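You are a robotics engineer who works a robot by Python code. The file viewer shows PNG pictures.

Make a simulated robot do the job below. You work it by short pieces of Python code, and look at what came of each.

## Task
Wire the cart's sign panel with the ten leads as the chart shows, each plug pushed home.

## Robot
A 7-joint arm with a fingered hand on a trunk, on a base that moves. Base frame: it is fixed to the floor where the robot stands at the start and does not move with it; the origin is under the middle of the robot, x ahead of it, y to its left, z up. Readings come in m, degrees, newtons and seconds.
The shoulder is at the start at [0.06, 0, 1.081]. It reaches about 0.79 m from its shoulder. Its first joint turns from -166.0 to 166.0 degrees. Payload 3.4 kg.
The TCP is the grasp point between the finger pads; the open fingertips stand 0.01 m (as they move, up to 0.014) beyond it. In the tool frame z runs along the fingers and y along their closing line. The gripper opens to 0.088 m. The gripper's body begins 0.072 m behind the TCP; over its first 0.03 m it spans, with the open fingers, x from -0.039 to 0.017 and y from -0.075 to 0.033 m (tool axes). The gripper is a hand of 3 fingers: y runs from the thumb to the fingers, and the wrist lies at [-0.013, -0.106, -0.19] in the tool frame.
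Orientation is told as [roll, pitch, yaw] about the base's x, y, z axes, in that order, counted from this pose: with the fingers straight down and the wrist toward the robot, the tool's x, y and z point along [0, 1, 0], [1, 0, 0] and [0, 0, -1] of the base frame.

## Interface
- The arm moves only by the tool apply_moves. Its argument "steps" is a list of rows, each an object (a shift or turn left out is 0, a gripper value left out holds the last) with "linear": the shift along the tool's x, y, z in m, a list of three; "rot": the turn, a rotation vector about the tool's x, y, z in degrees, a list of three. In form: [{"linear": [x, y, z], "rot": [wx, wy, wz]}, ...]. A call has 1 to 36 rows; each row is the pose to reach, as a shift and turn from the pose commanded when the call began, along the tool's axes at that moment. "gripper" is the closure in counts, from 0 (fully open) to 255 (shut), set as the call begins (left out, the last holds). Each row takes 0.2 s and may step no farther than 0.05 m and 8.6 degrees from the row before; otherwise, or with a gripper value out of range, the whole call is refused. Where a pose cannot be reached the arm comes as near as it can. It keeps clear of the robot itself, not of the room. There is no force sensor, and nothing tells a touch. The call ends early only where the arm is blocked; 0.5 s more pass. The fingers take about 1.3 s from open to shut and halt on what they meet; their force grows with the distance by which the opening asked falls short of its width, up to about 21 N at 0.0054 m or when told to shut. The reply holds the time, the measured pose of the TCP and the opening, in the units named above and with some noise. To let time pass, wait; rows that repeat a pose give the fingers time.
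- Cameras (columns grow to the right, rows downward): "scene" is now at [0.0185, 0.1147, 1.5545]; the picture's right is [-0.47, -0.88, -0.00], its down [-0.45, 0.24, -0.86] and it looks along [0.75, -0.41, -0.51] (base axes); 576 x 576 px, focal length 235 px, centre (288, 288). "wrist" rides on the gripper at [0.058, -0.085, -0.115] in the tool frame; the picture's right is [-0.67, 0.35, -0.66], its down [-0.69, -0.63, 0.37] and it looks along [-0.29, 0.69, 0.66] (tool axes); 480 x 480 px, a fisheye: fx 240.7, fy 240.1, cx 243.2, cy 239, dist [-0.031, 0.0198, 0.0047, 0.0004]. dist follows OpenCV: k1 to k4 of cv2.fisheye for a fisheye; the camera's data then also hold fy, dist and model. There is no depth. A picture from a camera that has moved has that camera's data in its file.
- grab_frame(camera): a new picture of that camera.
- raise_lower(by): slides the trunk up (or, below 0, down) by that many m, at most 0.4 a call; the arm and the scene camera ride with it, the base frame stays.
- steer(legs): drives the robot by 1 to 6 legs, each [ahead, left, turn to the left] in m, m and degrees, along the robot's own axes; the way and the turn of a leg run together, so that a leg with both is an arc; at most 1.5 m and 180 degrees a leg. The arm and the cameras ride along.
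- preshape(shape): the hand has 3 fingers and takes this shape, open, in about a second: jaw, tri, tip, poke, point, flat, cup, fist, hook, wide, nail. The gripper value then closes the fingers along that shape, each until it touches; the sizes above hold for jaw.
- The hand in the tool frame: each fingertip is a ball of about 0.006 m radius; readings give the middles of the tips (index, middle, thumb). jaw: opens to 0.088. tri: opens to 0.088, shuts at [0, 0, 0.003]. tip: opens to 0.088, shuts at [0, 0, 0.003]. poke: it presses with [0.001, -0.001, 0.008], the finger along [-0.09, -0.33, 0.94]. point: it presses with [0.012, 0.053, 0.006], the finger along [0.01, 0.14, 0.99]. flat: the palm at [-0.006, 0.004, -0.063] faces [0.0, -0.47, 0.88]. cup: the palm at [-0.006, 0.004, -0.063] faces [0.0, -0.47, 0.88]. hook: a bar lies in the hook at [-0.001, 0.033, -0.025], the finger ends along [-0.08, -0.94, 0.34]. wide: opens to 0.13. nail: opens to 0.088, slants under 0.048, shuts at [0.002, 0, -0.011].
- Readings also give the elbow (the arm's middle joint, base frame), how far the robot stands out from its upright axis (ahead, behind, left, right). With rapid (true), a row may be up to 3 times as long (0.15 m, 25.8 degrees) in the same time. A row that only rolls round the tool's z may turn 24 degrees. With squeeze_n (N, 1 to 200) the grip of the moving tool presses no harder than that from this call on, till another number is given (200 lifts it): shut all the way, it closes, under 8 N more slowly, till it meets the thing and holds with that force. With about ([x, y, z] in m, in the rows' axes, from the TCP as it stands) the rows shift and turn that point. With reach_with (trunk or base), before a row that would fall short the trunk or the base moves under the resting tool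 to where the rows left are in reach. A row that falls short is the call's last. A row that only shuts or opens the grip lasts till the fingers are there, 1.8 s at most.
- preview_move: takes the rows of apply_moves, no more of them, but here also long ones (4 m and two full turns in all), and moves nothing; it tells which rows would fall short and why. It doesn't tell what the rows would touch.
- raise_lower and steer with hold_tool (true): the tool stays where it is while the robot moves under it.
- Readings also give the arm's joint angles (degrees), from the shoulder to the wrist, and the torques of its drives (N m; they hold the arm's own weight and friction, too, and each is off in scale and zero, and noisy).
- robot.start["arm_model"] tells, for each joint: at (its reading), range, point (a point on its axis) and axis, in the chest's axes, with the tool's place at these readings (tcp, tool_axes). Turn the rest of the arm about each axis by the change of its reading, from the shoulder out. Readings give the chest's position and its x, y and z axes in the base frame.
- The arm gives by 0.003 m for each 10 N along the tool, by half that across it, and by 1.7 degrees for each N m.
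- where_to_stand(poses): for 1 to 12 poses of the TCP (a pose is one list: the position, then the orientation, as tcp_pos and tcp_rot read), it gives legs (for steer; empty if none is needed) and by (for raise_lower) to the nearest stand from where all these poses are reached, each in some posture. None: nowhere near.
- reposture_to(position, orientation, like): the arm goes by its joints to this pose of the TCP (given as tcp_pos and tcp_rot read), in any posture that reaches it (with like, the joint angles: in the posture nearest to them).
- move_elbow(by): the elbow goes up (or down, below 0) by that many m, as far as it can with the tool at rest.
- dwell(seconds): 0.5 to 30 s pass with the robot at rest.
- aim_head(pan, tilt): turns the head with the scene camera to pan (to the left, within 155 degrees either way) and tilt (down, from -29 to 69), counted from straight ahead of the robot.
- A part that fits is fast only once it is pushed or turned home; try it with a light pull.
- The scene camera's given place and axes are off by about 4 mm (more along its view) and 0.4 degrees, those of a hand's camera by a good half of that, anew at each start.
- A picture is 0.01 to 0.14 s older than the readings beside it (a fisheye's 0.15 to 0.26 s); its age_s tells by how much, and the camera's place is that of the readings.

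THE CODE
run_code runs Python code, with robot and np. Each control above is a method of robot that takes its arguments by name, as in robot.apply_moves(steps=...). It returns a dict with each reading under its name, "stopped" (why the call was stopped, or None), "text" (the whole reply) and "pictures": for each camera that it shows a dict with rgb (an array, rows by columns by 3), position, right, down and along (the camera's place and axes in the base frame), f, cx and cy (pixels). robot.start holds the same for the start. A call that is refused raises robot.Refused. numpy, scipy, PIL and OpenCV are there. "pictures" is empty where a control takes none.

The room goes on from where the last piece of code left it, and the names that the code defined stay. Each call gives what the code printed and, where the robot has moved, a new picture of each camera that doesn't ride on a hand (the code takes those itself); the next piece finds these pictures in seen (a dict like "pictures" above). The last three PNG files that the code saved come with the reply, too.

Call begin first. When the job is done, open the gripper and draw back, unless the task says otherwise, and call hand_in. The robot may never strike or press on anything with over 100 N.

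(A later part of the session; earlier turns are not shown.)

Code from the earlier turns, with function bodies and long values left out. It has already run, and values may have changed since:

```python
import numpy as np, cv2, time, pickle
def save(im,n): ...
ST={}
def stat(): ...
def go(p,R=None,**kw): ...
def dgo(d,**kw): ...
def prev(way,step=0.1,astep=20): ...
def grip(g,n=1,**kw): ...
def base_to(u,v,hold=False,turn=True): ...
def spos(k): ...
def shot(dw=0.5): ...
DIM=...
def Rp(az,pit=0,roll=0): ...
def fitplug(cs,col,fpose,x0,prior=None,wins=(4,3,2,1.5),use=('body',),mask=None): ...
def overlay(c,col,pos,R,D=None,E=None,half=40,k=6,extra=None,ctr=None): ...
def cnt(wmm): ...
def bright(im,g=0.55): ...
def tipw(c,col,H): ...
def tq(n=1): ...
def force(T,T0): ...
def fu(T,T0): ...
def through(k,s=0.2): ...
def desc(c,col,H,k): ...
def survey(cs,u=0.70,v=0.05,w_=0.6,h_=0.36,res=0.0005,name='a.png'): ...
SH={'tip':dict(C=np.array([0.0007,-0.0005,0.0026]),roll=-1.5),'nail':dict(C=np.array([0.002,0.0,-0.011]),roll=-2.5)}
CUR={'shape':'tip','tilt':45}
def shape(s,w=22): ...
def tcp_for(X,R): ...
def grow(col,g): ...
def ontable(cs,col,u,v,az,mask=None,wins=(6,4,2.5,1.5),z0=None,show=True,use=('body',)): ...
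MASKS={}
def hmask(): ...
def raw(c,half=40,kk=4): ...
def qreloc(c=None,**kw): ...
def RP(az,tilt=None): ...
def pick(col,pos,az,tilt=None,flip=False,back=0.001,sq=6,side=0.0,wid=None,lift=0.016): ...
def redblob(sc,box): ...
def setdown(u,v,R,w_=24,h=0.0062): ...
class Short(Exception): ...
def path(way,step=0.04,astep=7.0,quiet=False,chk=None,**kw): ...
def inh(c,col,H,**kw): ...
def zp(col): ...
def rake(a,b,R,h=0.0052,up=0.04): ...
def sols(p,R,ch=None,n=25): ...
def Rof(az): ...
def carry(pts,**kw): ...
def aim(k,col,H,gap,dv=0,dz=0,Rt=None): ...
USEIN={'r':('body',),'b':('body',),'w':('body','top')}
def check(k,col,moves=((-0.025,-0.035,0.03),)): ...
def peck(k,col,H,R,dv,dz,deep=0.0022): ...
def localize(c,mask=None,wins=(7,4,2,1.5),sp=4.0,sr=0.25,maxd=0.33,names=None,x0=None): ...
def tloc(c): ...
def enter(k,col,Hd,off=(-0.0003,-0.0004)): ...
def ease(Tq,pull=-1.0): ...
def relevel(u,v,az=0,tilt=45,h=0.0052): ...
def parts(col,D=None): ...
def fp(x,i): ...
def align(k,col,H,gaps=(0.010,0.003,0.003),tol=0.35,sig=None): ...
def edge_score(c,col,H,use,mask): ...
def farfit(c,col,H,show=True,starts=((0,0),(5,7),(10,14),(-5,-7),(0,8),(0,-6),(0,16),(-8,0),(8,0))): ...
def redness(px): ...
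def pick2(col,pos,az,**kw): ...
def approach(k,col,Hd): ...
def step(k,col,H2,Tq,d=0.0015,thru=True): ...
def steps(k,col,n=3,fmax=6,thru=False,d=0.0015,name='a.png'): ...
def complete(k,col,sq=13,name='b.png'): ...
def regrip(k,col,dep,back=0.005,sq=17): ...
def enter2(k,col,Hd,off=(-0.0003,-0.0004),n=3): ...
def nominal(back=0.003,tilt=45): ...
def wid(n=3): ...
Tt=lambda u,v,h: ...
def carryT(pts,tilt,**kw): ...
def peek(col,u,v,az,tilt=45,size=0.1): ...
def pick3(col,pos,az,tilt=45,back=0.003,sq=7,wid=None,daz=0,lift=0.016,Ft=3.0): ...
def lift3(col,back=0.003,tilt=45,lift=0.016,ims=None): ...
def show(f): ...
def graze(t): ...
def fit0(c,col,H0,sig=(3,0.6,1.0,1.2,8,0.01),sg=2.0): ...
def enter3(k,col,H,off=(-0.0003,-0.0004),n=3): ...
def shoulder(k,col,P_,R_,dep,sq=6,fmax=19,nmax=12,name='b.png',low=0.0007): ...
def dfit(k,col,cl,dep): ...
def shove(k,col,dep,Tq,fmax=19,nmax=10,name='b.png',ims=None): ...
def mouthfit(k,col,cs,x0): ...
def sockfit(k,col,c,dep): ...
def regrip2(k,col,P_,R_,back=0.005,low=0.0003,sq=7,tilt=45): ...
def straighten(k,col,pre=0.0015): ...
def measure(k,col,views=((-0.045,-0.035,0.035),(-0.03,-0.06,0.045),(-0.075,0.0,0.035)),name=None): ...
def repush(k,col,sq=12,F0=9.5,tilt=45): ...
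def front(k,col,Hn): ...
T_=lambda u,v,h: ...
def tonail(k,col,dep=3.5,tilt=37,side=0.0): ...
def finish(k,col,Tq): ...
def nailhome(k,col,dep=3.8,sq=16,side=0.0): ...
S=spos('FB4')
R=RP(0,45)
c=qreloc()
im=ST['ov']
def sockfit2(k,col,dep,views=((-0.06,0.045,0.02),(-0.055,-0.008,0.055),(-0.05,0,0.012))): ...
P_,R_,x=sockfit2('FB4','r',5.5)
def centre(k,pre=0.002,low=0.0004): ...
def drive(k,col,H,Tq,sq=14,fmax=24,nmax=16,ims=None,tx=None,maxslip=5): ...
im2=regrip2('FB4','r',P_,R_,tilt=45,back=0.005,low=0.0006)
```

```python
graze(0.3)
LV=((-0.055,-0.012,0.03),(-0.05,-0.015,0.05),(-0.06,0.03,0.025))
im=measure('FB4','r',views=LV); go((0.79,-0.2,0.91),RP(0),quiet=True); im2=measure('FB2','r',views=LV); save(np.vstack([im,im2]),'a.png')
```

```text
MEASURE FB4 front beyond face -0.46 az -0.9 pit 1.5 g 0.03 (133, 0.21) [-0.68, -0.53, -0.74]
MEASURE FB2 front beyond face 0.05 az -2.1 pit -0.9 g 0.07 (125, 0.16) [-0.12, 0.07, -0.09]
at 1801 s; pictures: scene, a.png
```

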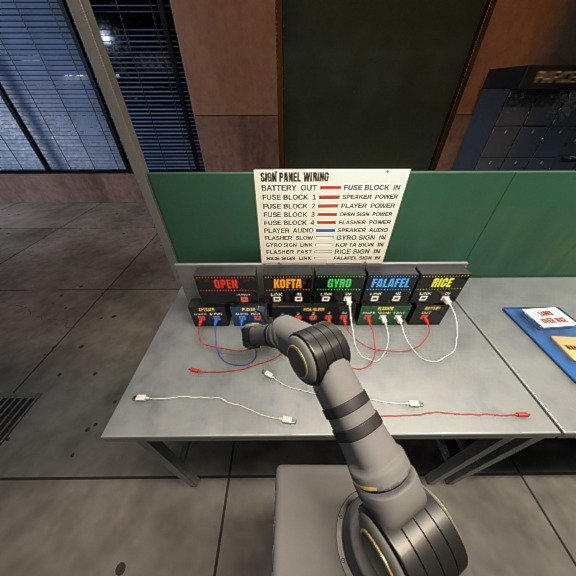

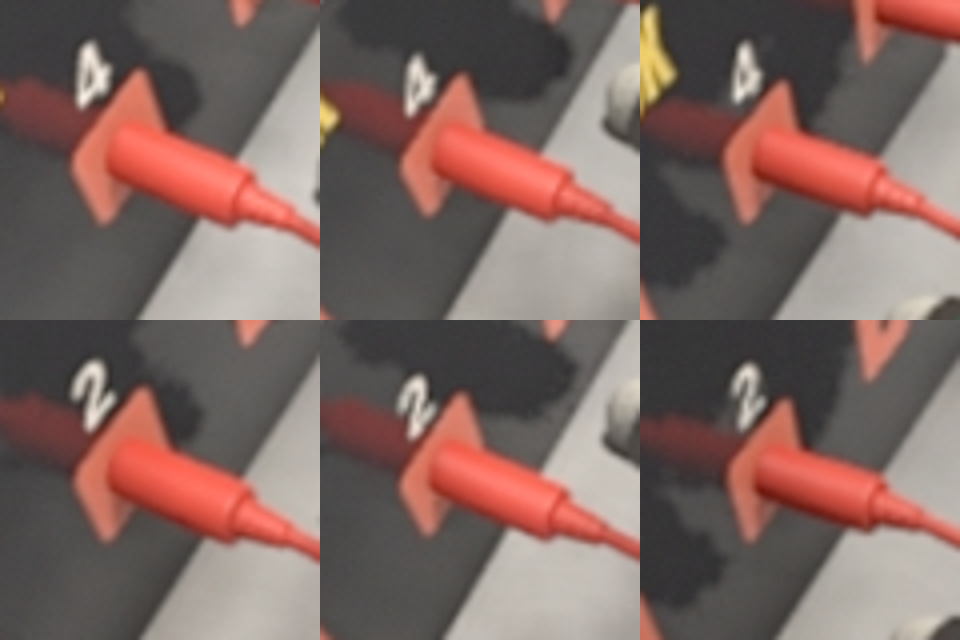

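```python
def repush(k,col,sq=17,F0=14,tilt=37,side=0.0,shp='nail',back=0.007):
    S=spos(k); R=RP(0,45); graze(0.15)
    try:
        if CUR['shape']!=shp:
            go(tcp_for(S+[-0.06,side,0.05],R),R,quiet=True,step=0.02); shape(shp,23)
        go(tcp_for(S+[-0.055,0,0.03],R),R,quiet=True,step=0.02); qreloc()
        P_=S-[0.0143,0.001 if shp=='nail' else 0,0]; im=regrip2(k,col,P_,np.eye(3),back=back,sq=7,tilt=tilt,low=0.0008); E=ST['E']
        centre(k,low=0.0008); grip(255,squeeze_n=sq,n=2); L=[]
        for i in range(8):
            dgo([0.0014,0,0],quiet=True); f3=force(tq(),E['Tq']); F=fu(tq(),E['Tq']); L.append((round(float(F),1),round(float(f3[1]),1),round(float(f3[2]),1)))
            if F>F0 or ST['r']['gripper_width']<0.004 or (i>1 and F<L[-2][0]-3): break
        c=shot(); im=np.hstack([im[:,320:640],raw(c)])
        print('repush',L); ease(E['Tq'],pull=3.0); grip(cnt(23)); dgo([-0.012,0,0.02],quiet=True,step=0.012)
        go(tcp_for(S+[-0.06,side,0.05],R),R,quiet=True,step=0.02); shape('tip',21)
    finally: graze(0.3)
    return im
go((0.79,-0.2,0.92),RP(0),quiet=True)
im0=repush('FB4','r',side=0.035)
im3=measure('FB4','r',views=LV); save(np.vstack([im,im3]),'a.png'); save(im0,'b.png')
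```

```text
regrip [ 0.2  0.7 -0.5] [[0.0024, 0.0077, -0.0101], [0.0021, -0.0119, -0.0119]] 0.0075 tip [ 8.87 -0.07  0.8 ] az 0.2 pit 5.4 [-0.   1.1 -1.2 -0.1  5.3]
centre [-0.8 -0.1] [ 3.4 -0.1 -0.6]
repush [(5.4, 0.2, 0.2), (8.6, 0.3, 0.3), (10.5, 0.6, -0.1), (12.3, 0.8, 0.1), (15.2, 0.8, 0.1)]
ease [12.3, 7.8, 6.6, 3.0]
MEASURE FB4 front beyond face -0.32 az -1.1 pit -0.3 g 0.03 (128, 0.22) [-0.34, -0.29, -0.59]
at 1835 s; pictures: scene, a.png, b.png
```

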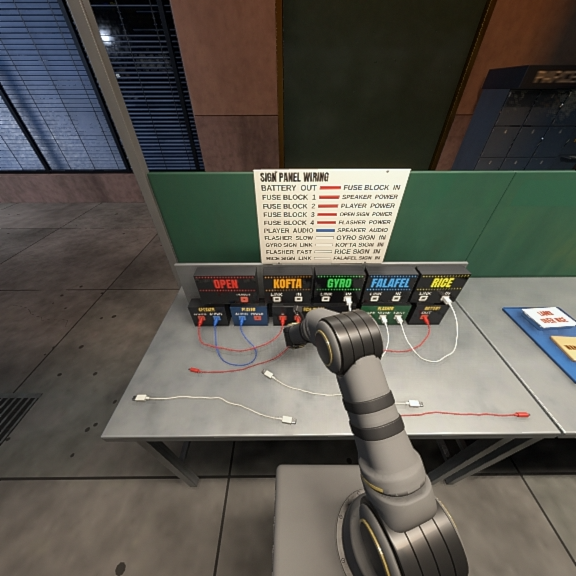

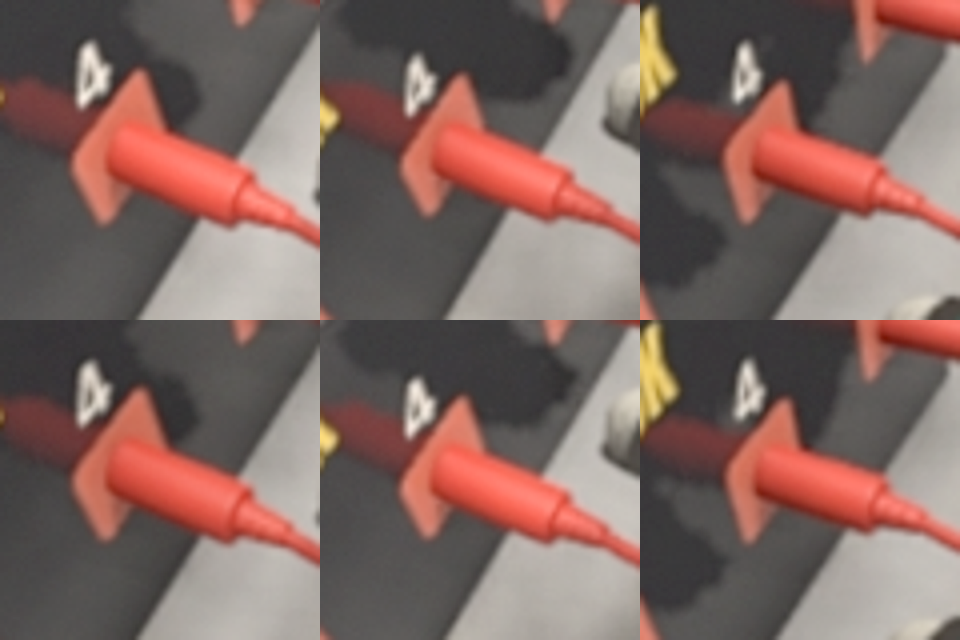

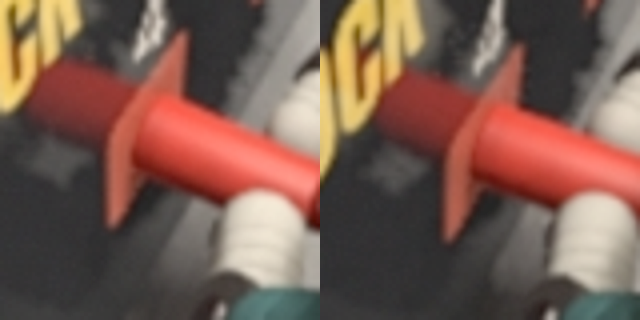

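```python
go((0.68,-0.24,0.98),RP(0),quiet=True); go((0.62,-0.26,0.98),RP(-20),quiet=True)
base_to(0.2,-0.50)
go((0.66,-0.44,1.0),RP(0),quiet=True); c=qreloc(wins=(14,10,6,4,2,1.5)); print(ST['lx'].round(1),ST['lq'][1]); c=qreloc(); stat()
save(c['rgb'],'b.png')
grip(cnt(23)); go((0.58,-0.44,0.93),RP(-50),quiet=True)
pr,ar=peek('w',0.552,-0.502,-90); stat()
survey([ST['pc']],0.58,-0.5,0.3,0.2,0.0005,name='a.png'); save(ST['peek'],'c.png')
```

```text
base [ 0.1988 -0.5021 -0.7   ]
[-1.4 -1.4  0.7  0.2  0.  -0.2 -0. ] 0.07
t 1841.4 p [ 0.6589 -0.441   1.0022] err mm [0.4123 0.4777 1.4293] aerr [-0.5  0.   0.2] w 0.0224 q [-23.7, 8.8, 10.0, 129.0, 106.8, -61.4, 8.0]
weak localisation None none
plug [ 0.5493 -0.4975  0.8078] az -94.9 g 0.32 (130, 0.21)
t 1846.4 p [ 0.553  -0.4605  0.854 ] err mm [ 1.4483 -0.8418  0.6439] aerr [-0.5 -0.   0.4] w 0.0229 q [-16.2, 54.2, 11.3, 89.9, 157.5, -94.1, 52.8]
at 1846 s; pictures: scene, b.png, a.png, c.png
```

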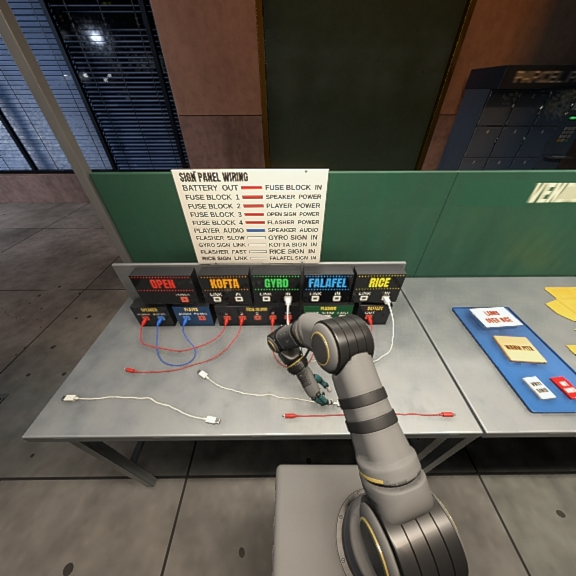

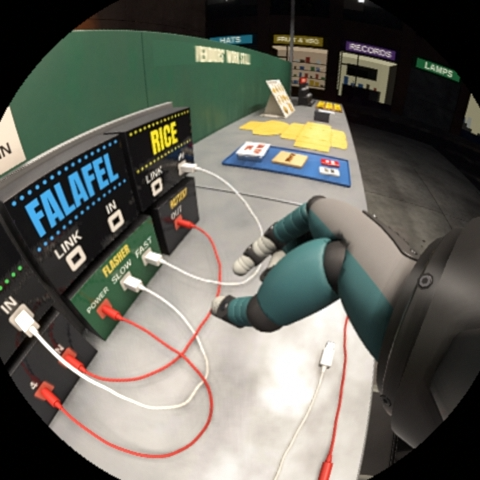

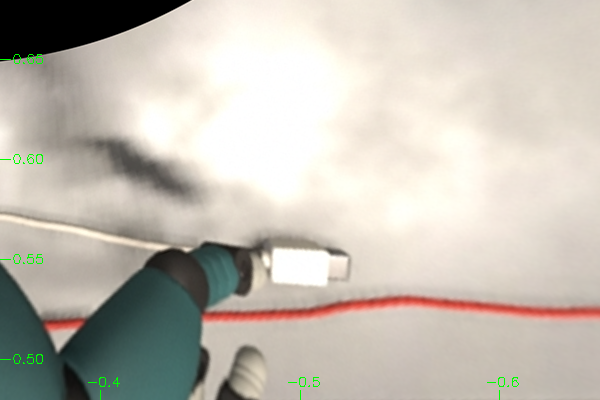

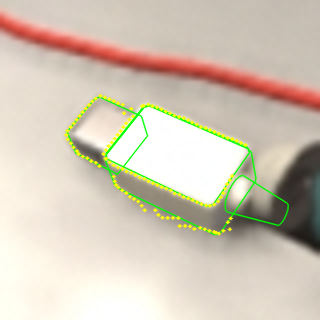

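```python
Hd=pick3('w',pr,ar,tilt=47,Ft=3.5,wid=21); stat()
grip(255,squeeze_n=11)
carry([((0.57,-0.54,0.85),-80),((0.63,-0.59,0.89),-45),((0.70,-0.615,0.94),-10),((0.745,-0.618,0.9515),0)],quiet=True); stat()
c=qreloc(wins=(10,6,4,2,1.5)); print(ST['lx'].round(1),ST['lq'][1],c['r']['fingertips'][::2])
H=farfit(c,'w',Hd,starts=((0,0),(0,8),(0,16),(0,25))); print(desc(c,'w',H,'RLINK'))
save(np.hstack([c['rgb'],np.vstack([ST['ov'],np.zeros((160,320,3),np.uint8)])]),'b.png')
```

```text
weak localisation None none
plug [ 0.5494 -0.4978  0.8078] az -94.2 g 0.00 (89, 0.16)
plug [ 0.55   -0.4972  0.8078] az -94.7 g 0.15 (117, 0.22)
down [(5.8, 1.3), (4.7, 3.8)]
w 0.011 0.0118 [[-0.0001, 0.013, 0.0034], [0.0013, -0.0125, 0.0033]]
far [0.1 0.4 0.4] [(17438, -0.1, 0.1), (17338, 0.0, 0.2), (17337, -0.0, 0.2), (17203, 0.1, 0.3)] (135, 0.16)
t 1859.3 p [ 0.5519 -0.4921  0.8253] err mm [ 1.929  -0.3591  1.3149] aerr [ 0.  -0.   0.3] w 0.0118 q [-6.2, 60.7, 17.5, 88.2, 151.3, -93.5, 58.3]
t 1864.4 p [ 0.7432 -0.6187  0.953 ] err mm [ 0.6018 -0.2537  0.2261] aerr [-0.3  0.1 -0.1] w 0.0105 q [7.5, 22.8, 6.7, 122.1, 72.0, -40.8, 17.5]
[-0.8  0.2  1.9 -0.1  0.5 -0.4 -0.1] 0.1 [[0.0009, 0.0126, 0.004], [0.0016, -0.0117, 0.0026]]
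far [0.3 0.  0.7] [(17285, -1.3, 8.1), (17279, -1.3, 8.0), (17240, -1.4, 7.9), (17236, -1.5, 7.8)] (136, 0.16)
tip [-90.1   -0.7    6.01] az -1.2 pit 7.8
at 1865 s; pictures: scene, a.png, b.png
```

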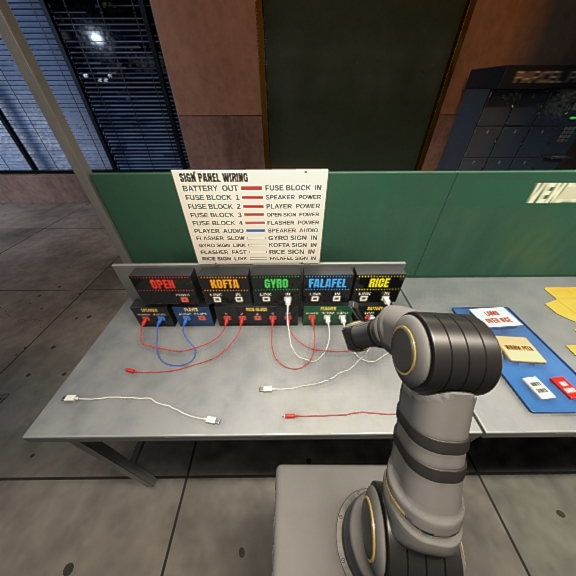

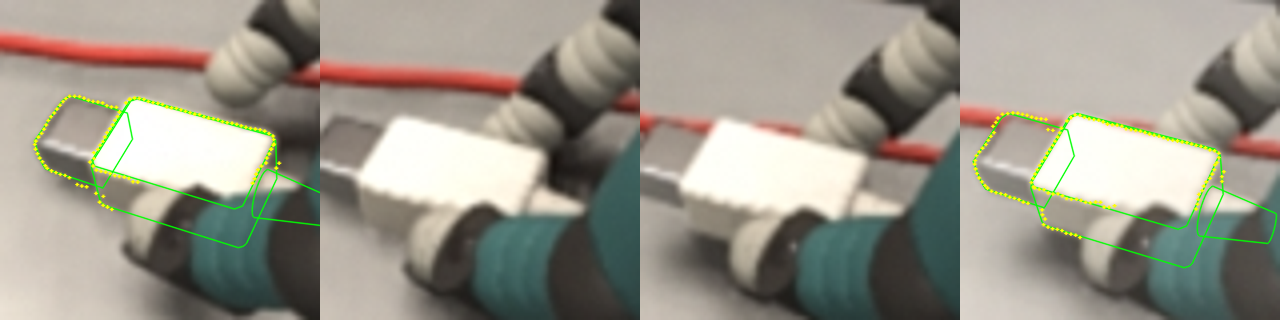

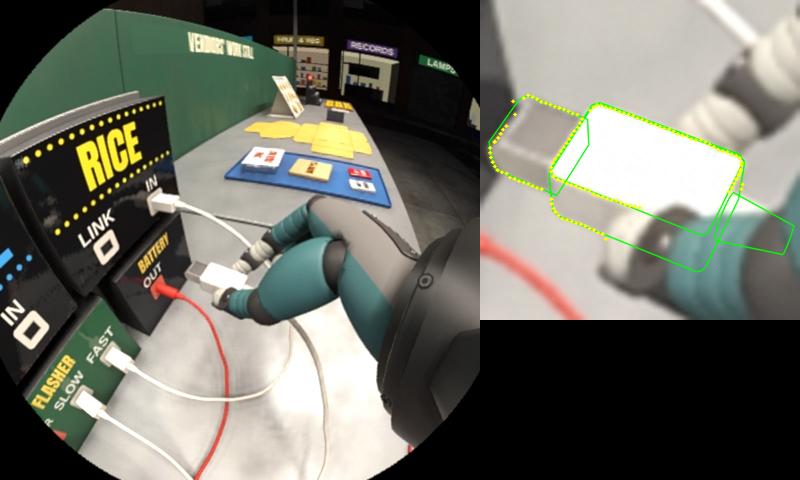

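```python
print(enter3('RLINK','w',H))
```

```text
align 0.01 tip [-9.29  0.32  0.91] az -1.8 pit -0.7 [ 0.1 -0.   0.4 -1.8 -0.8  2.7] (138, 0.2)
align 0.003 tip [-3.29  0.72  0.45] az 0.4 pit 2.5 [ 0.4 -0.   0.6  0.3  2.5  2.2] (133, 0.19)
align 0.003 tip [-3.39 -0.48 -0.83] az -0.9 pit 0.4 [ 0.3 -0.   0.6 -1.   0.4  2.3] (134, 0.2)
peck -0.3 -0.4 F 2.2 [ 3.6 -1.1 -1. ] tip [ 2.28 -0.41  0.02] az -0.0 pit 2.4 [-0.3 -0.  -0.7  0.8  1.9] w 0.0107
step F 2.8 tip [3.33 0.36 0.99] az 0.8 pit 5.0 slip -0.4 give [ 0.1 -0.2  0. ] 0.011
step F 3.8 tip [4.18 0.69 1.08] az 3.1 pit 4.5 slip -0.0 give [-0.9 -0.9 -0.1] 0.011
[2.3 3.3 4.2]
at 1876 s; pictures: scene, a.png
```

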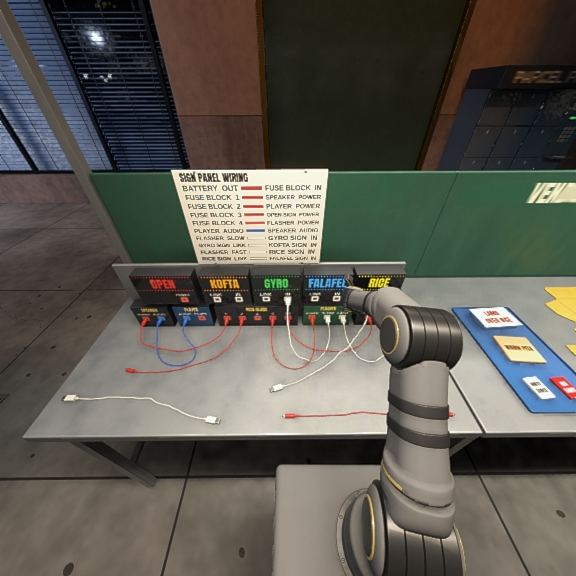

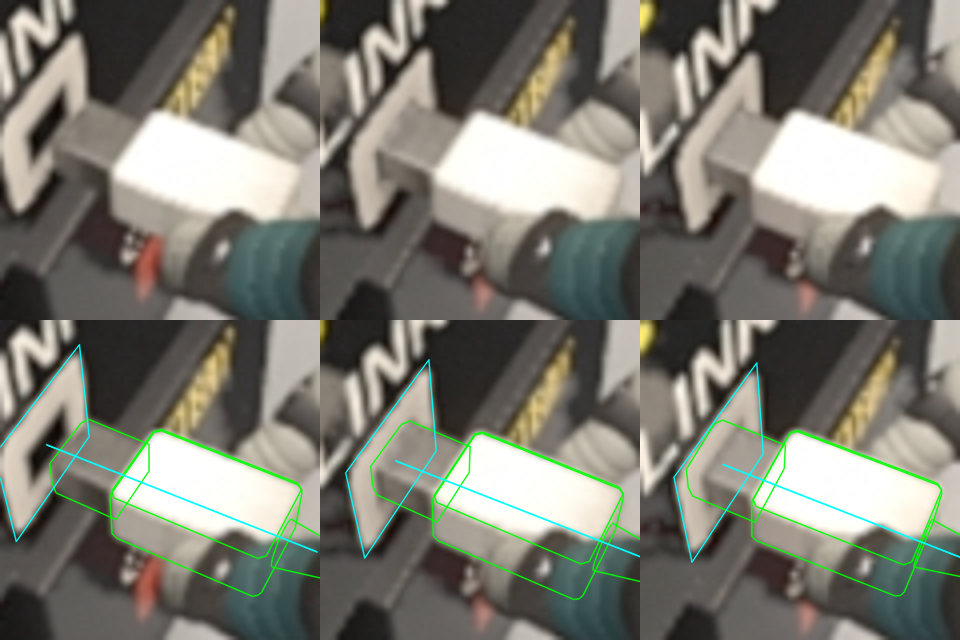

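```python
graze(0.19); ST['chk']=(-0.028,-0.025,0.03)
print(complete('RLINK','w',sq=17)); graze(0.3)
```

```text
drive start F 3.8 tip [4.58 0.06 0.27] az 1.5 pit 3.9 w 0.011 0.0109
depth,F,slip,w,Fv,Fz [(6.3, 3.8, 0.1, 10.9, 0.1, 0.5), (7.4, 5.1, 0.1, 10.9, 0.6, 1.0), (8.4, 7.7, -0.4, 10.9, 0.4, 0.4), (8.8, 9.9, -1.1, 10.9, 0.1, 0.0), (9.4, 12.3, -1.6, 10.9, 0.2, 0.9), (13.5, 10.2, -0.7, 10.7, -0.2, 1.5), (13.9, 11.9, -0.4, 10.7, -0.5, 1.6)] tip [13.95  0.96  2.08] az 6.4 pit 9.0
step F 12.1 tip [14.01  0.99  2.36] az 6.8 pit 10.1 slip -0.7 give [-5.2 -0.2  0.7] 0.0107
ease [12.4, 10.4, 7.2, 6.5, 4.3, 1.7, 2.1, -1.2]
CHECK RLINK front beyond face mm 0.03 az 0.4 pit 2.5 g 0.24 (128, 0.14)
True
at 1893 s; pictures: scene, b.png
```

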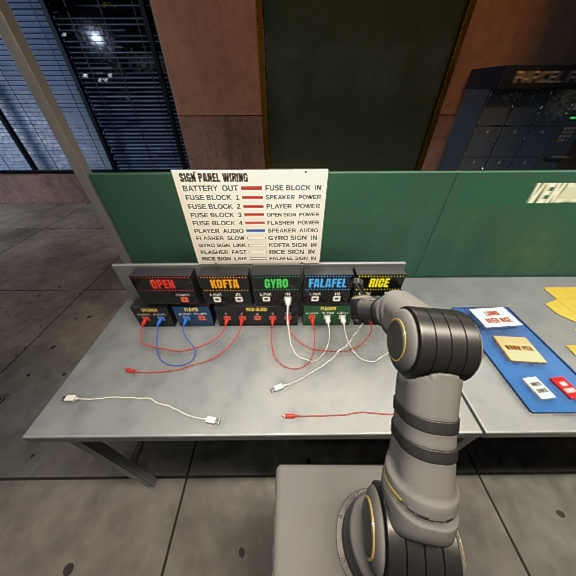

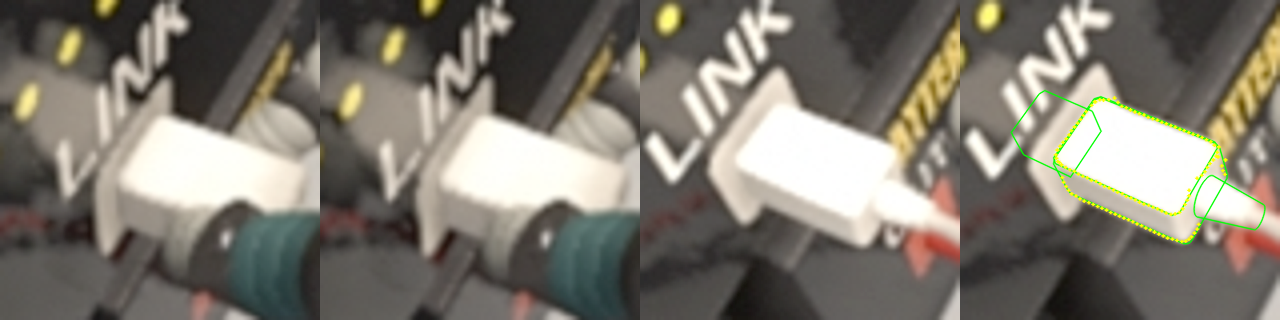

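```python
go((0.76,-0.60,1.03),RP(0),quiet=True); go((0.68,-0.40,1.0),RP(0),quiet=True)
base_to(0.14,-0.48)
go((0.66,-0.30,0.96),RP(0),quiet=True); c=qreloc(wins=(14,10,6,4,2,1.5)); print(ST['lx'].round(1),ST['lq'][1]); c=qreloc(); stat()
survey([c],0.63,-0.36,0.3,0.24,0.0005,name='a.png')
```

```text
base [ 0.1409 -0.4757 -0.5   ]
[-0.5 -0.2 -0.2  0.1  0.  -0.  -0. ] 0.1
t 1899.8 p [ 0.6609 -0.3     0.9592] err mm [ 1.2733  0.3136 -0.8476] aerr [-0.4 -0.3  0.2] w 0.0214 q [-23.7, 37.7, 23.6, 99.3, 101.9, -76.9, 12.2]
at 1900 s; pictures: scene, a.png
```

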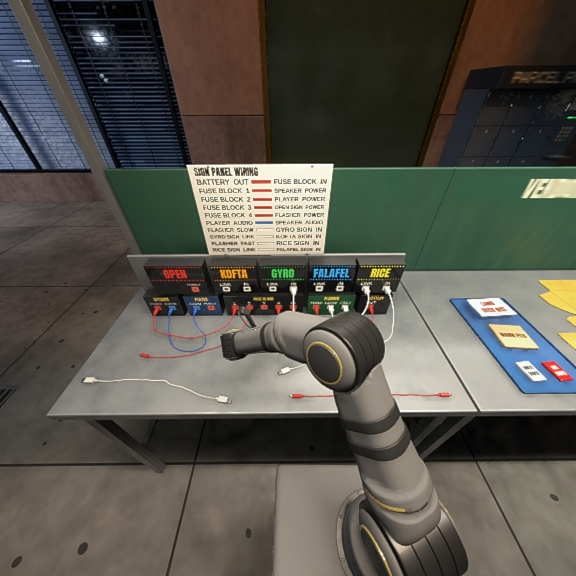

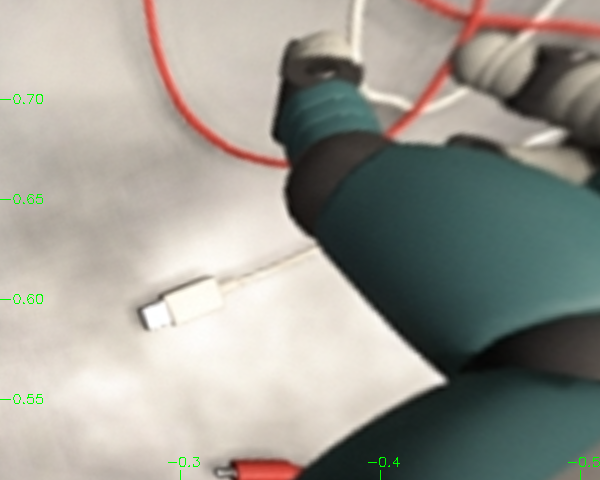

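```python
pr,ar=ontable(c,'w',0.598,-0.307,110,z0=zp('w'),mask=MASKS[('tip','open')])
W_=lambda p,a:(tcp_for(p,RP(a,47)),RP(a,47))
way=[W_((0.66,-0.30,0.89),30),W_((0.63,-0.31,0.86),80),W_((0.61,-0.335,0.85),ar),W_((0.60,-0.31,0.803),ar),W_((0.63,-0.35,0.86),90),W_((0.68,-0.42,0.90),50),W_((0.72,-0.50,0.945),10),W_((0.745,-0.518,0.9515),0),W_((0.855,-0.518,0.9515),0)]
print(prev(way))
```

```text
plug [ 0.599  -0.3057  0.8078] az 109.1 g 0.10 (92, 0.29)
every row is in reach
fingertips at the last pose, as now bent (base frame): [[0.626, -0.795, 0.952], [0.597, -0.763, 0.975], [0.637, -0.761, 0.951]]
at 1900 s; pictures: scene
```

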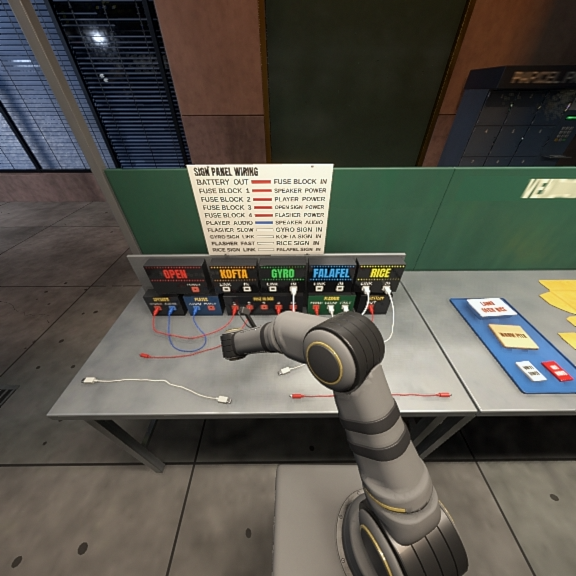

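```python
path(way[:3],quiet=True); grip(cnt(23))
pr,ar=peek('w',pr[0],pr[1],ar); stat()
Hd=pick3('w',pr,ar,tilt=47,Ft=3.5); stat()
grip(255,squeeze_n=11)
carry([((0.615,-0.34,0.86),90),((0.66,-0.42,0.905),50),((0.71,-0.50,0.945),10),((0.745,-0.518,0.9515),0)],quiet=True); stat()
c=qreloc(wins=(10,6,4,2,1.5)); print(ST['lx'].round(1),ST['lq'][1],c['r']['fingertips'][::2])
H=farfit(c,'w',Hd,starts=((0,0),(0,8),(0,16),(0,25))); print(desc(c,'w',H,'FIN'))
save(np.hstack([c['rgb'],np.vstack([ST['ov'],np.zeros((160,320,3),np.uint8)])]),'b.png')
```

```text
plug [ 0.6014 -0.3046  0.8078] az 110.9 g 0.27 (139, 0.2)
t 1905.6 p [ 0.6146 -0.3465  0.8533] err mm [ 0.8462 -3.0654 -1.317 ] aerr [-0.1 -0.2  0.2] w 0.0214 q [22.0, 44.8, 17.5, 112.7, -93.9, -41.4, 86.7]
weak localisation None none
plug [ 0.6009 -0.3051  0.8078] az 111.5 g 0.19 (86, 0.13)
plug [ 0.6011 -0.3051  0.8078] az 110.9 g 0.32 (125, 0.23)
down [(5.8, 4.1)]
w 0.0104 0.0091 [[0.0012, 0.0116, 0.0043], [0.0012, -0.0148, 0.0032]]
far [-1.  -0.2 -0.2] [(18093, 3.0, -0.1), (18091, 2.9, -0.2), (18090, 2.8, -0.4), (18084, 2.9, -0.2)] (129, 0.15)
t 1917.1 p [ 0.6057 -0.3123  0.8231] err mm [ 2.2229 -2.2932 -1.9739] aerr [-0.2 -0.2  0.2] w 0.0091 q [19.6, 51.7, 19.2, 111.0, -89.1, -40.1, 80.6]
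t 1922.9 p [ 0.7431 -0.5229  0.9512] err mm [ 0.4381 -4.445  -1.5739] aerr [ 0.  -0.2  0.1] w 0.0113 q [-3.8, 33.0, 6.8, 105.8, 86.5, -47.1, 8.4]
[-0.2 -2.7 -0.7  0.2  0.1 -0.3 -0.1] 0.1 [[0.0004, 0.0116, 0.0031], [0.0019, -0.0142, 0.0022]]
far [ 0.1 -0.   1.3] [(17599, -6.0, 5.1), (17543, -6.1, 4.8), (17541, -6.1, 4.9), (17532, -6.1, 4.9)] (132, 0.17)
tip [-90.13  -3.13   2.53] az -3.0 pit 5.3
at 1923 s; pictures: scene, a.png, b.png
```

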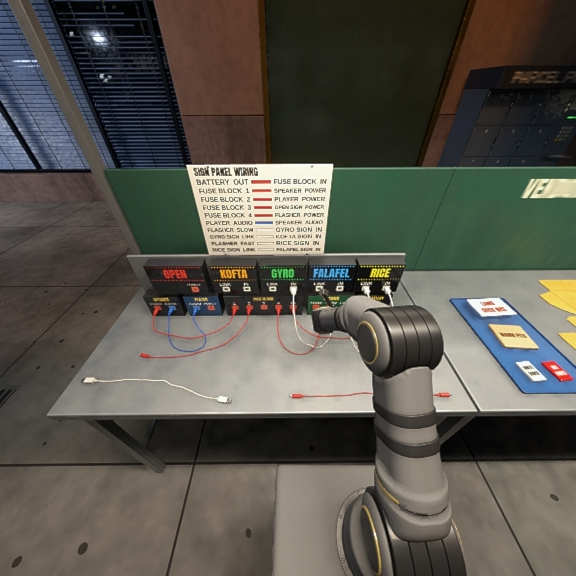

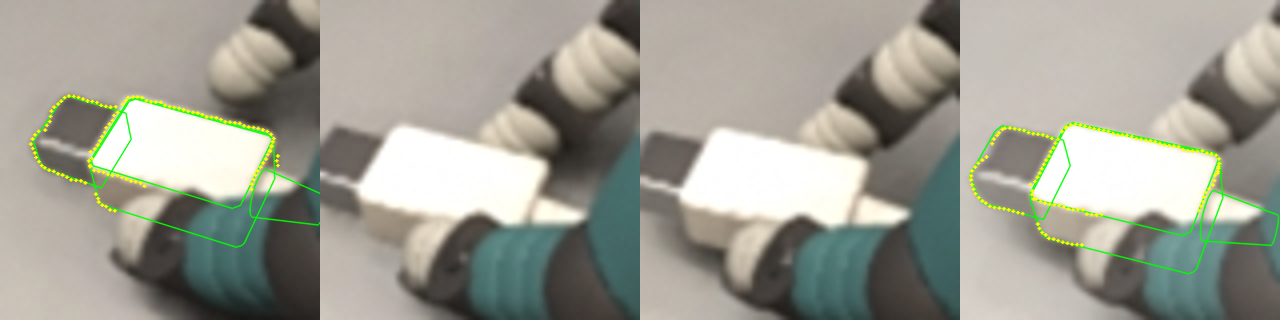

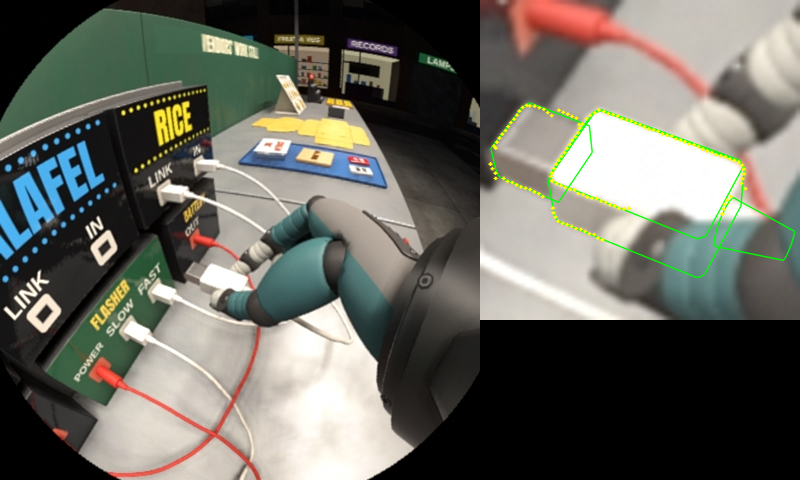

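```python
base_to(0.2,-0.48,hold=True)
qreloc(wins=(14,10,6,4,2,1.5)); c=qreloc(); H=farfit(c,'w',H,starts=((0,0),(0,5))); print(desc(c,'w',H,'FIN'))
print(enter3('FIN','w',H))
```

```text
base [ 0.203  -0.4883 -0.5   ]
far [ 0.1 -0.  -0. ] [(17658, -0.1, 0.3), (17604, -0.2, 0.1)] (134, 0.17)
tip [-89.28  -2.82   2.23] az -3.0 pit 5.2
align 0.01 tip [-10.26  -0.16   1.2 ] az -0.7 pit 1.1 [-0.3 -0.   0.3 -0.7  1.2  2.4] (133, 0.27)
align 0.003 tip [-2.65 -0.11 -0.31] az -0.7 pit 0.7 [-0.2 -0.   0.6 -0.7  0.8  1.2] (135, 0.22)
peck -0.3 -0.4 F 1.2 [ 1.9 -0.5 -0.5] tip [1.55 1.19 1.98] az 2.7 pit 6.1 [-0.  -0.   0.   3.5  5.3] w 0.0094
step F 2.9 tip [2.19 1.29 1.94] az 2.3 pit 3.4 slip -0.7 give [-0.7  0.2  0.7] 0.0101
step F 4.7 tip [2.35 1.3  2.12] az 2.7 pit 2.3 slip -0.4 give [-2.4  0.1  1.1] 0.01
step F 5.4 tip [3.94 1.63 2.35] az 4.6 pit 4.3 slip -0.5 give [-2.  -0.5  0.5] 0.0106
[1.5 2.2 2.3 3.9]
at 1938 s; pictures: scene, a.png
```

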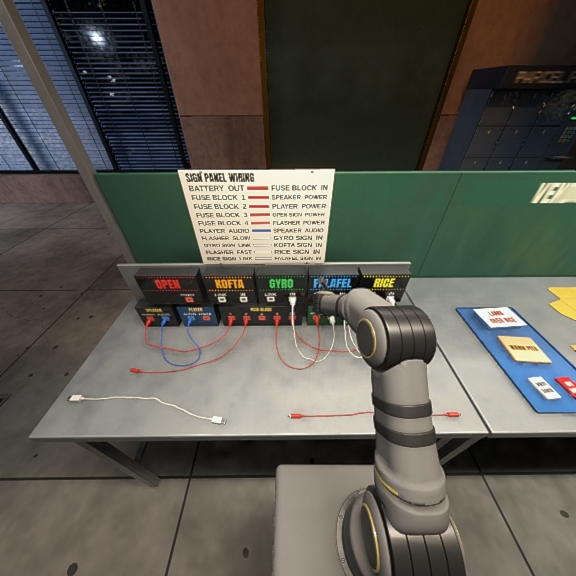

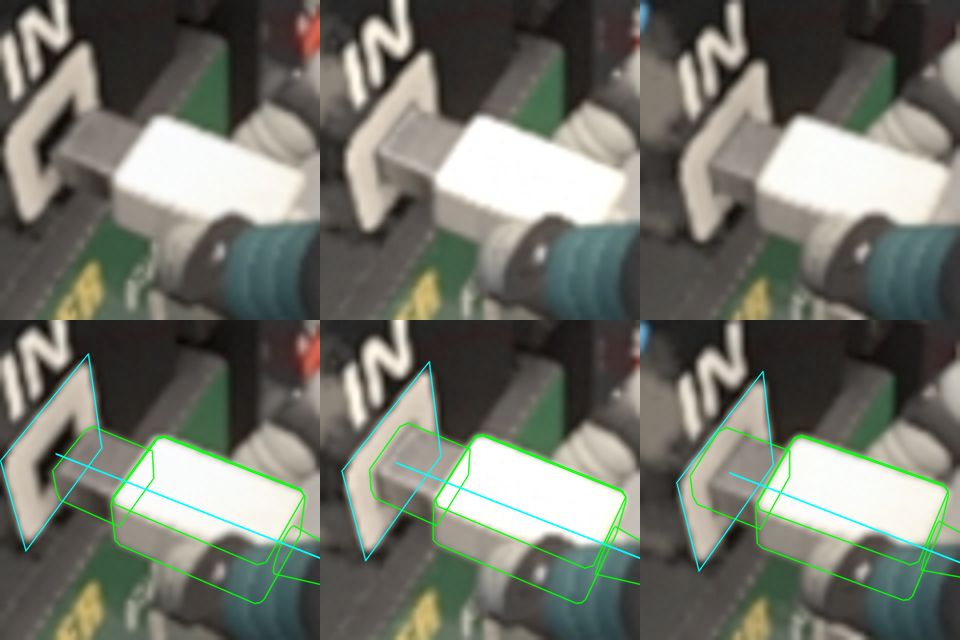

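```python
graze(0.19)
ds=steps('FIN','w',n=1,thru=True)
if ds[-1]>3.3: print(complete('FIN','w',sq=17))
graze(0.3)
```

```text
step F 5.8 tip [4.91 0.14 0.31] az 2.8 pit 3.7 slip -0.7 give [-2.6  0.2  1. ] 0.0108
drive start F 5.4 tip [5.57 0.19 0.28] az 3.1 pit 3.0 w 0.0108 0.0089
depth,F,slip,w,Fv,Fz [(6.7, 6.7, -0.2, 8.9, -0.1, 0.0), (7.5, 8.6, -0.9, 8.9, -0.5, -0.2), (8.1, 9.9, -1.0, 8.9, 0.1, 0.8), (8.8, 12.2, -1.7, 8.9, -0.5, 0.3), (10.7, 14.7, -1.6, 8.9, -0.2, 1.1), (12.7, 12.3, -1.5, 8.9, -1.1, 2.0), (13.1, 13.4, -1.4, 8.8, -1.3, 2.4)] tip [13.06  0.26  0.38] az 2.7 pit 1.6
step F 16.0 tip [13.12  0.35  0.39] az 2.1 pit 1.6 slip -2.1 give [-6.7  0.4  1. ] 0.0089
ease [14.2, 11.5, 9.6, 6.7, 4.9, 1.4, 0.4, -0.4]
CHECK FIN front beyond face mm -0.03 az 0.8 pit 1.0 g 0.16 (130, 0.19)
True
at 1957 s; pictures: scene, a.png, b.png
```

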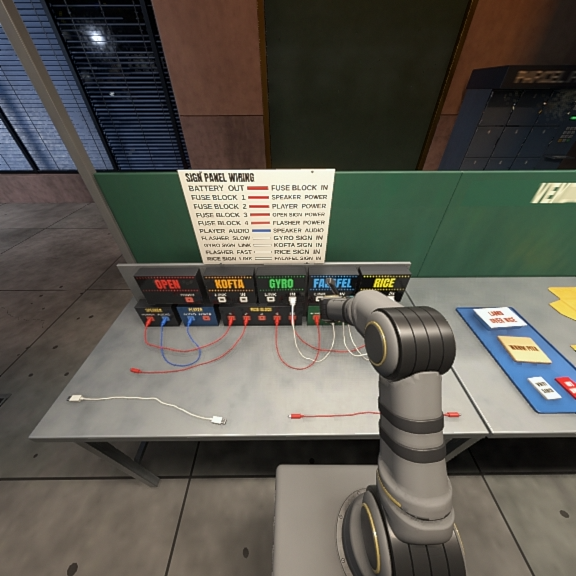

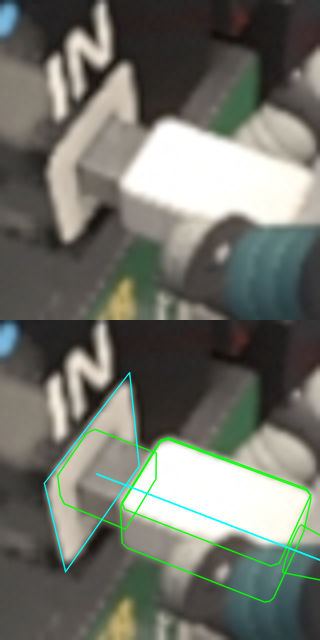

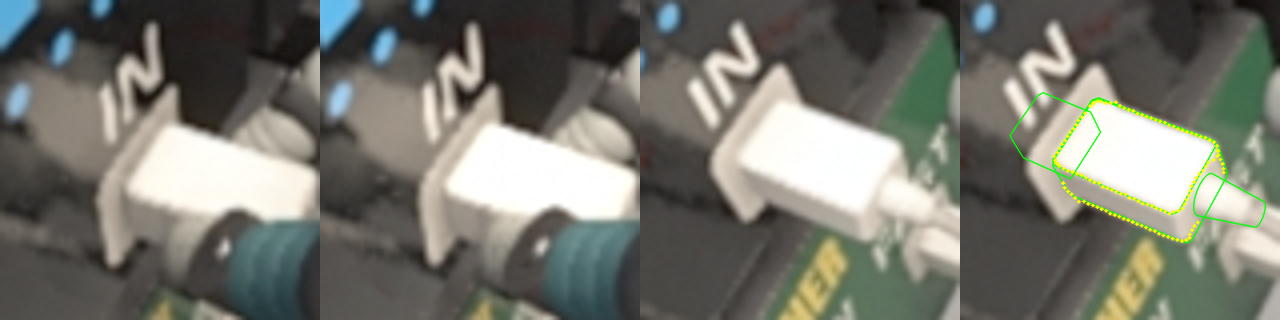

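```python
go((0.76,-0.50,1.03),RP(0),quiet=True); go((0.68,-0.42,1.0),RP(0),quiet=True); grip(cnt(21))
base_to(0.06,-0.52)
go((0.64,-0.40,0.97),RP(0),quiet=True); c=qreloc(wins=(14,10,6,4,2,1.5)); print(ST['lx'].round(1),ST['lq'][1]); c=qreloc(); stat()
CUR['tilt']=45
W_=lambda p,a:(tcp_for(p,RP(a,45)),RP(a,45))
way=[W_((0.60,-0.36,0.89),40),W_((0.53,-0.385,0.852),88),W_((0.514,-0.35,0.803),88),W_((0.60,-0.32,0.835),75)]
print(prev(way))
```

```text
base [ 0.0571 -0.515  -0.1   ]
[-1.4 -1.7  0.8  0.   0.  -0.  -0. ] 0.17
t 1964.0 p [ 0.6411 -0.4011  0.9705] err mm [ 3.2029  0.4376 -1.0655] aerr [ 0.2 -0.1 -0.2] w 0.0204 q [-18.0, 37.3, 16.3, 95.4, 100.0, -66.7, 4.5]
every row is in reach
fingertips at the last pose, as now bent (base frame): [[0.473, -0.514, 0.833], [0.437, -0.531, 0.857], [0.446, -0.495, 0.832]]
at 1964 s; pictures: scene
```

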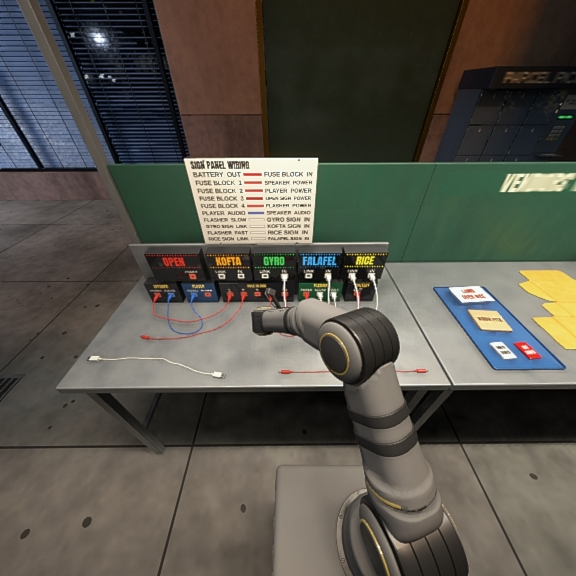

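```python
path(way[:2],quiet=True)
pr,ar=peek('r',0.514,-0.347,88); stat()
Hd=pick3('r',pr,ar,Ft=4.0); stat()
carry([((0.57,-0.31,0.835),70),((0.615,-0.26,0.835),75)],quiet=True); stat()
```

```text
weak localisation None none
plug [ 0.5114 -0.3444  0.8086] az 89.8 g 0.06 (73, 0.12)
t 1968.4 p [ 0.5166 -0.3877  0.8511] err mm [ 3.5942  1.5868 -2.2561] aerr [-0.1 -0.2 -0. ] w 0.0204 q [23.0, 38.2, 20.2, 130.6, -50.9, -39.1, 59.9]
weak localisation None none
plug [ 0.5122 -0.3444  0.8086] az 89.8 g 0.04 (50, 0.07)
plug [ 0.5118 -0.3445  0.8086] az 90.3 g 0.02 (68, 0.14)
down [(5.8, 4.5)]
w 0.0074 0.0069 [[0.0003, 0.0102, 0.0034], [0.0023, -0.0114, 0.0027]]
far [-1.2  0.2 -0.9] [(7445, -0.5, 0.6), (7414, -0.6, 0.5), (7401, -0.5, 0.6), (6089, -2.3, -3.9)] (71, 0.14)
t 1979.8 p [ 0.5153 -0.3488  0.823 ] err mm [ 3.0184  1.0169 -2.1561] aerr [-0.1 -0.2  0.1] w 0.0069 q [16.7, 45.7, 20.3, 127.0, -43.0, -40.3, 52.2]
t 1982.0 p [ 0.617  -0.2611  0.8347] err mm [ 2.1867  1.2486 -1.6561] aerr [-0.1  0.  -0.1] w 0.008 q [-4.7, 51.4, 19.7, 105.0, -0.4, -29.9, 39.5]
at 1982 s; pictures: scene, a.png
```

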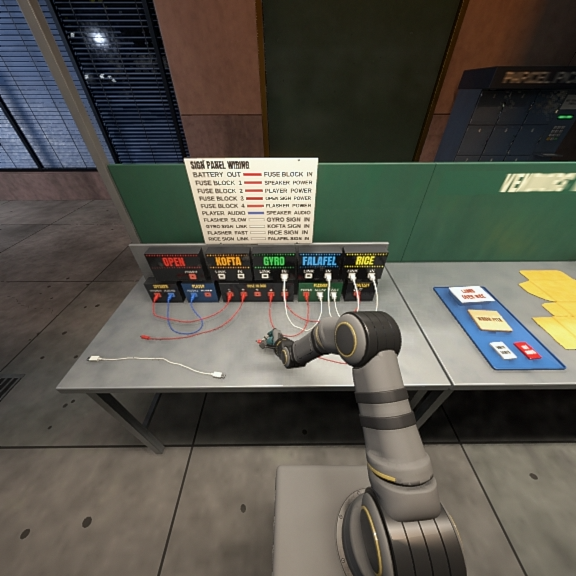

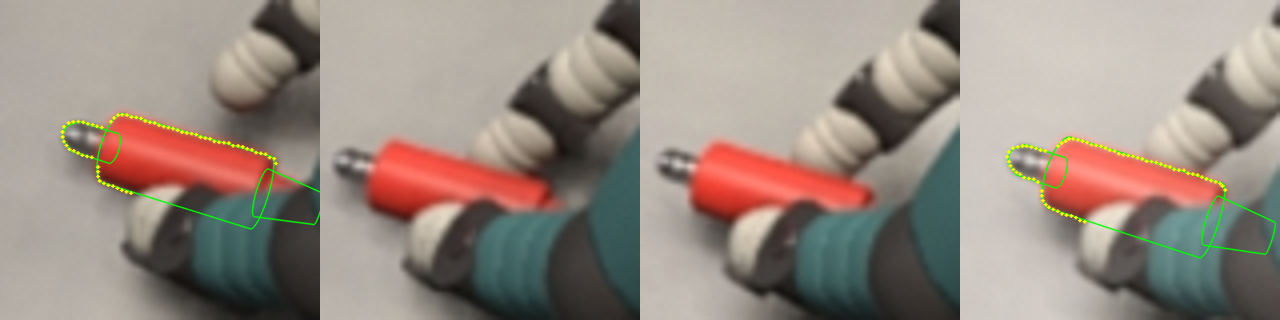

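```python
for v_ in (-0.38,-0.25,-0.125):
    base_to(0.06,v_); print(ST['r']['gripper_width'],ST['cp'])
C=ST['cp']+ST['cR']@SH['tip']['C']
c=shot(); save(c['rgb'],'b.png')
setdown(0.615,C[1],RP(78),w_=21)
go((0.66,0.12,0.93),RP(20),quiet=True); c=qreloc(wins=(14,10,6,4,2,1.5)); c=qreloc(); stat()
survey([c],0.65,0.12,0.36,0.26,0.0005,name='a.png')
```

```text
base [ 0.0587 -0.3764 -0.7   ]
0.0081 [ 0.6229 -0.1252  0.8342]
base [ 0.0583 -0.2516 -0.5   ]
0.0081 [0.6227 0.0004 0.835 ]
base [ 0.063  -0.1224 -0.7   ]
0.0081 [0.6252 0.1268 0.8351]
t 1995.7 p [0.6596 0.1184 0.9293] err mm [-1.861  -0.8421 -0.6324] aerr [-0.1 -0.1  0.1] w 0.0215 q [-33.4, 47.2, 8.9, 84.3, 98.4, -56.3, -2.0]
at 1996 s; pictures: scene, b.png, a.png
```

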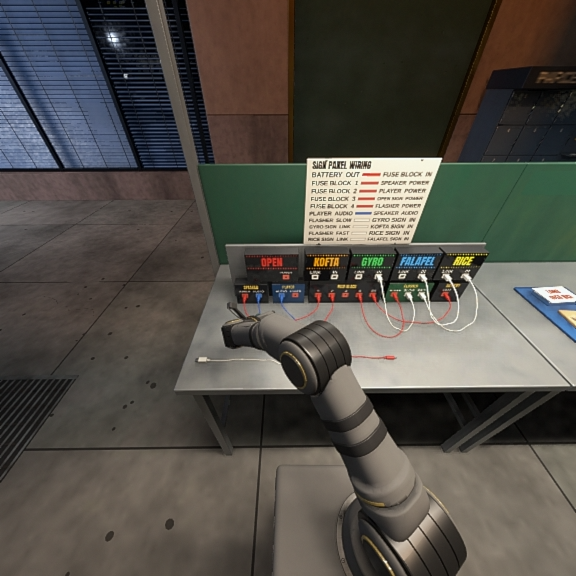

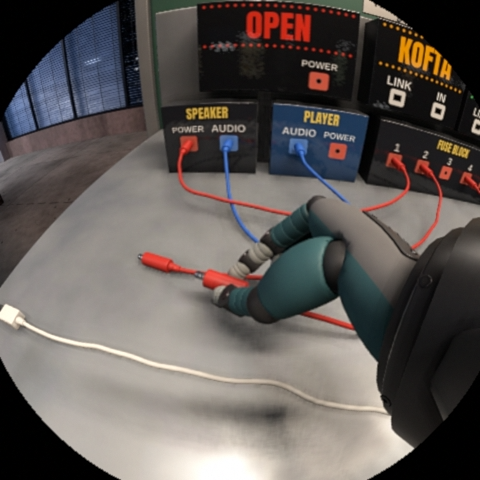

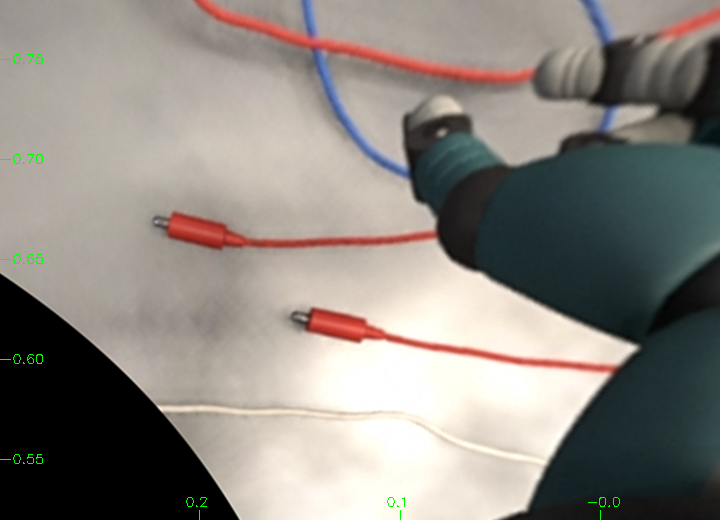

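```python
base_to(0.19,-0.04,hold=True); qreloc(wins=(14,10,6,4,2,1.5)); stat()
go(tcp_for((0.68,0.16,0.87),RP(50)),RP(50),quiet=True)
pr,ar=peek('r',0.665,0.20,78); stat()
Hd=pick3('r',pr,ar,Ft=4.0); Hn=nominal(); stat()
```

```text
base [ 0.1873 -0.0396 -0.8   ]
t 2000.0 p [0.6594 0.1195 0.9302] err mm [-1.5545  0.0242  0.3044] aerr [-0. -0. -0.] w 0.0215 q [-34.6, 23.5, 8.5, 126.6, 89.6, -54.4, 20.9]
plug [0.6651 0.2005 0.8086] az 76.3 g -0.02 (72, 0.1)
t 2003.6 p [0.6552 0.1571 0.8545] err mm [-2.1184 -2.0075 -0.0983] aerr [ 0.2 -0.4 -0.1] w 0.0215 q [-10.6, 35.6, 7.0, 131.8, -14.5, -43.6, 56.8]
plug [0.6647 0.2002 0.8086] az 76.6 g -0.04 (48, 0.11)
plug [0.6643 0.2004 0.8086] az 76.9 g -0.00 (70, 0.14)
down [(5.8, 2.7), (5.2, 3.9)]
w 0.0054 0.0068 [[-0.0001, 0.0106, 0.0038], [0.001, -0.0111, 0.0033]]
far [ 0.1 -0.3 -0.2] [(5590, -0.0, -1.5), (5526, -0.5, -1.9), (5446, -0.5, -2.2), (4863, -2.5, -5.1)] (66, 0.16)
t 2015.1 p [0.6616 0.1924 0.8229] err mm [-1.9139 -2.6869 -1.6269] aerr [ 0.1 -0.3 -0.2] w 0.0068 q [-16.3, 43.9, 8.0, 125.3, -4.8, -45.3, 52.2]
at 2015 s; pictures: scene, a.png
```

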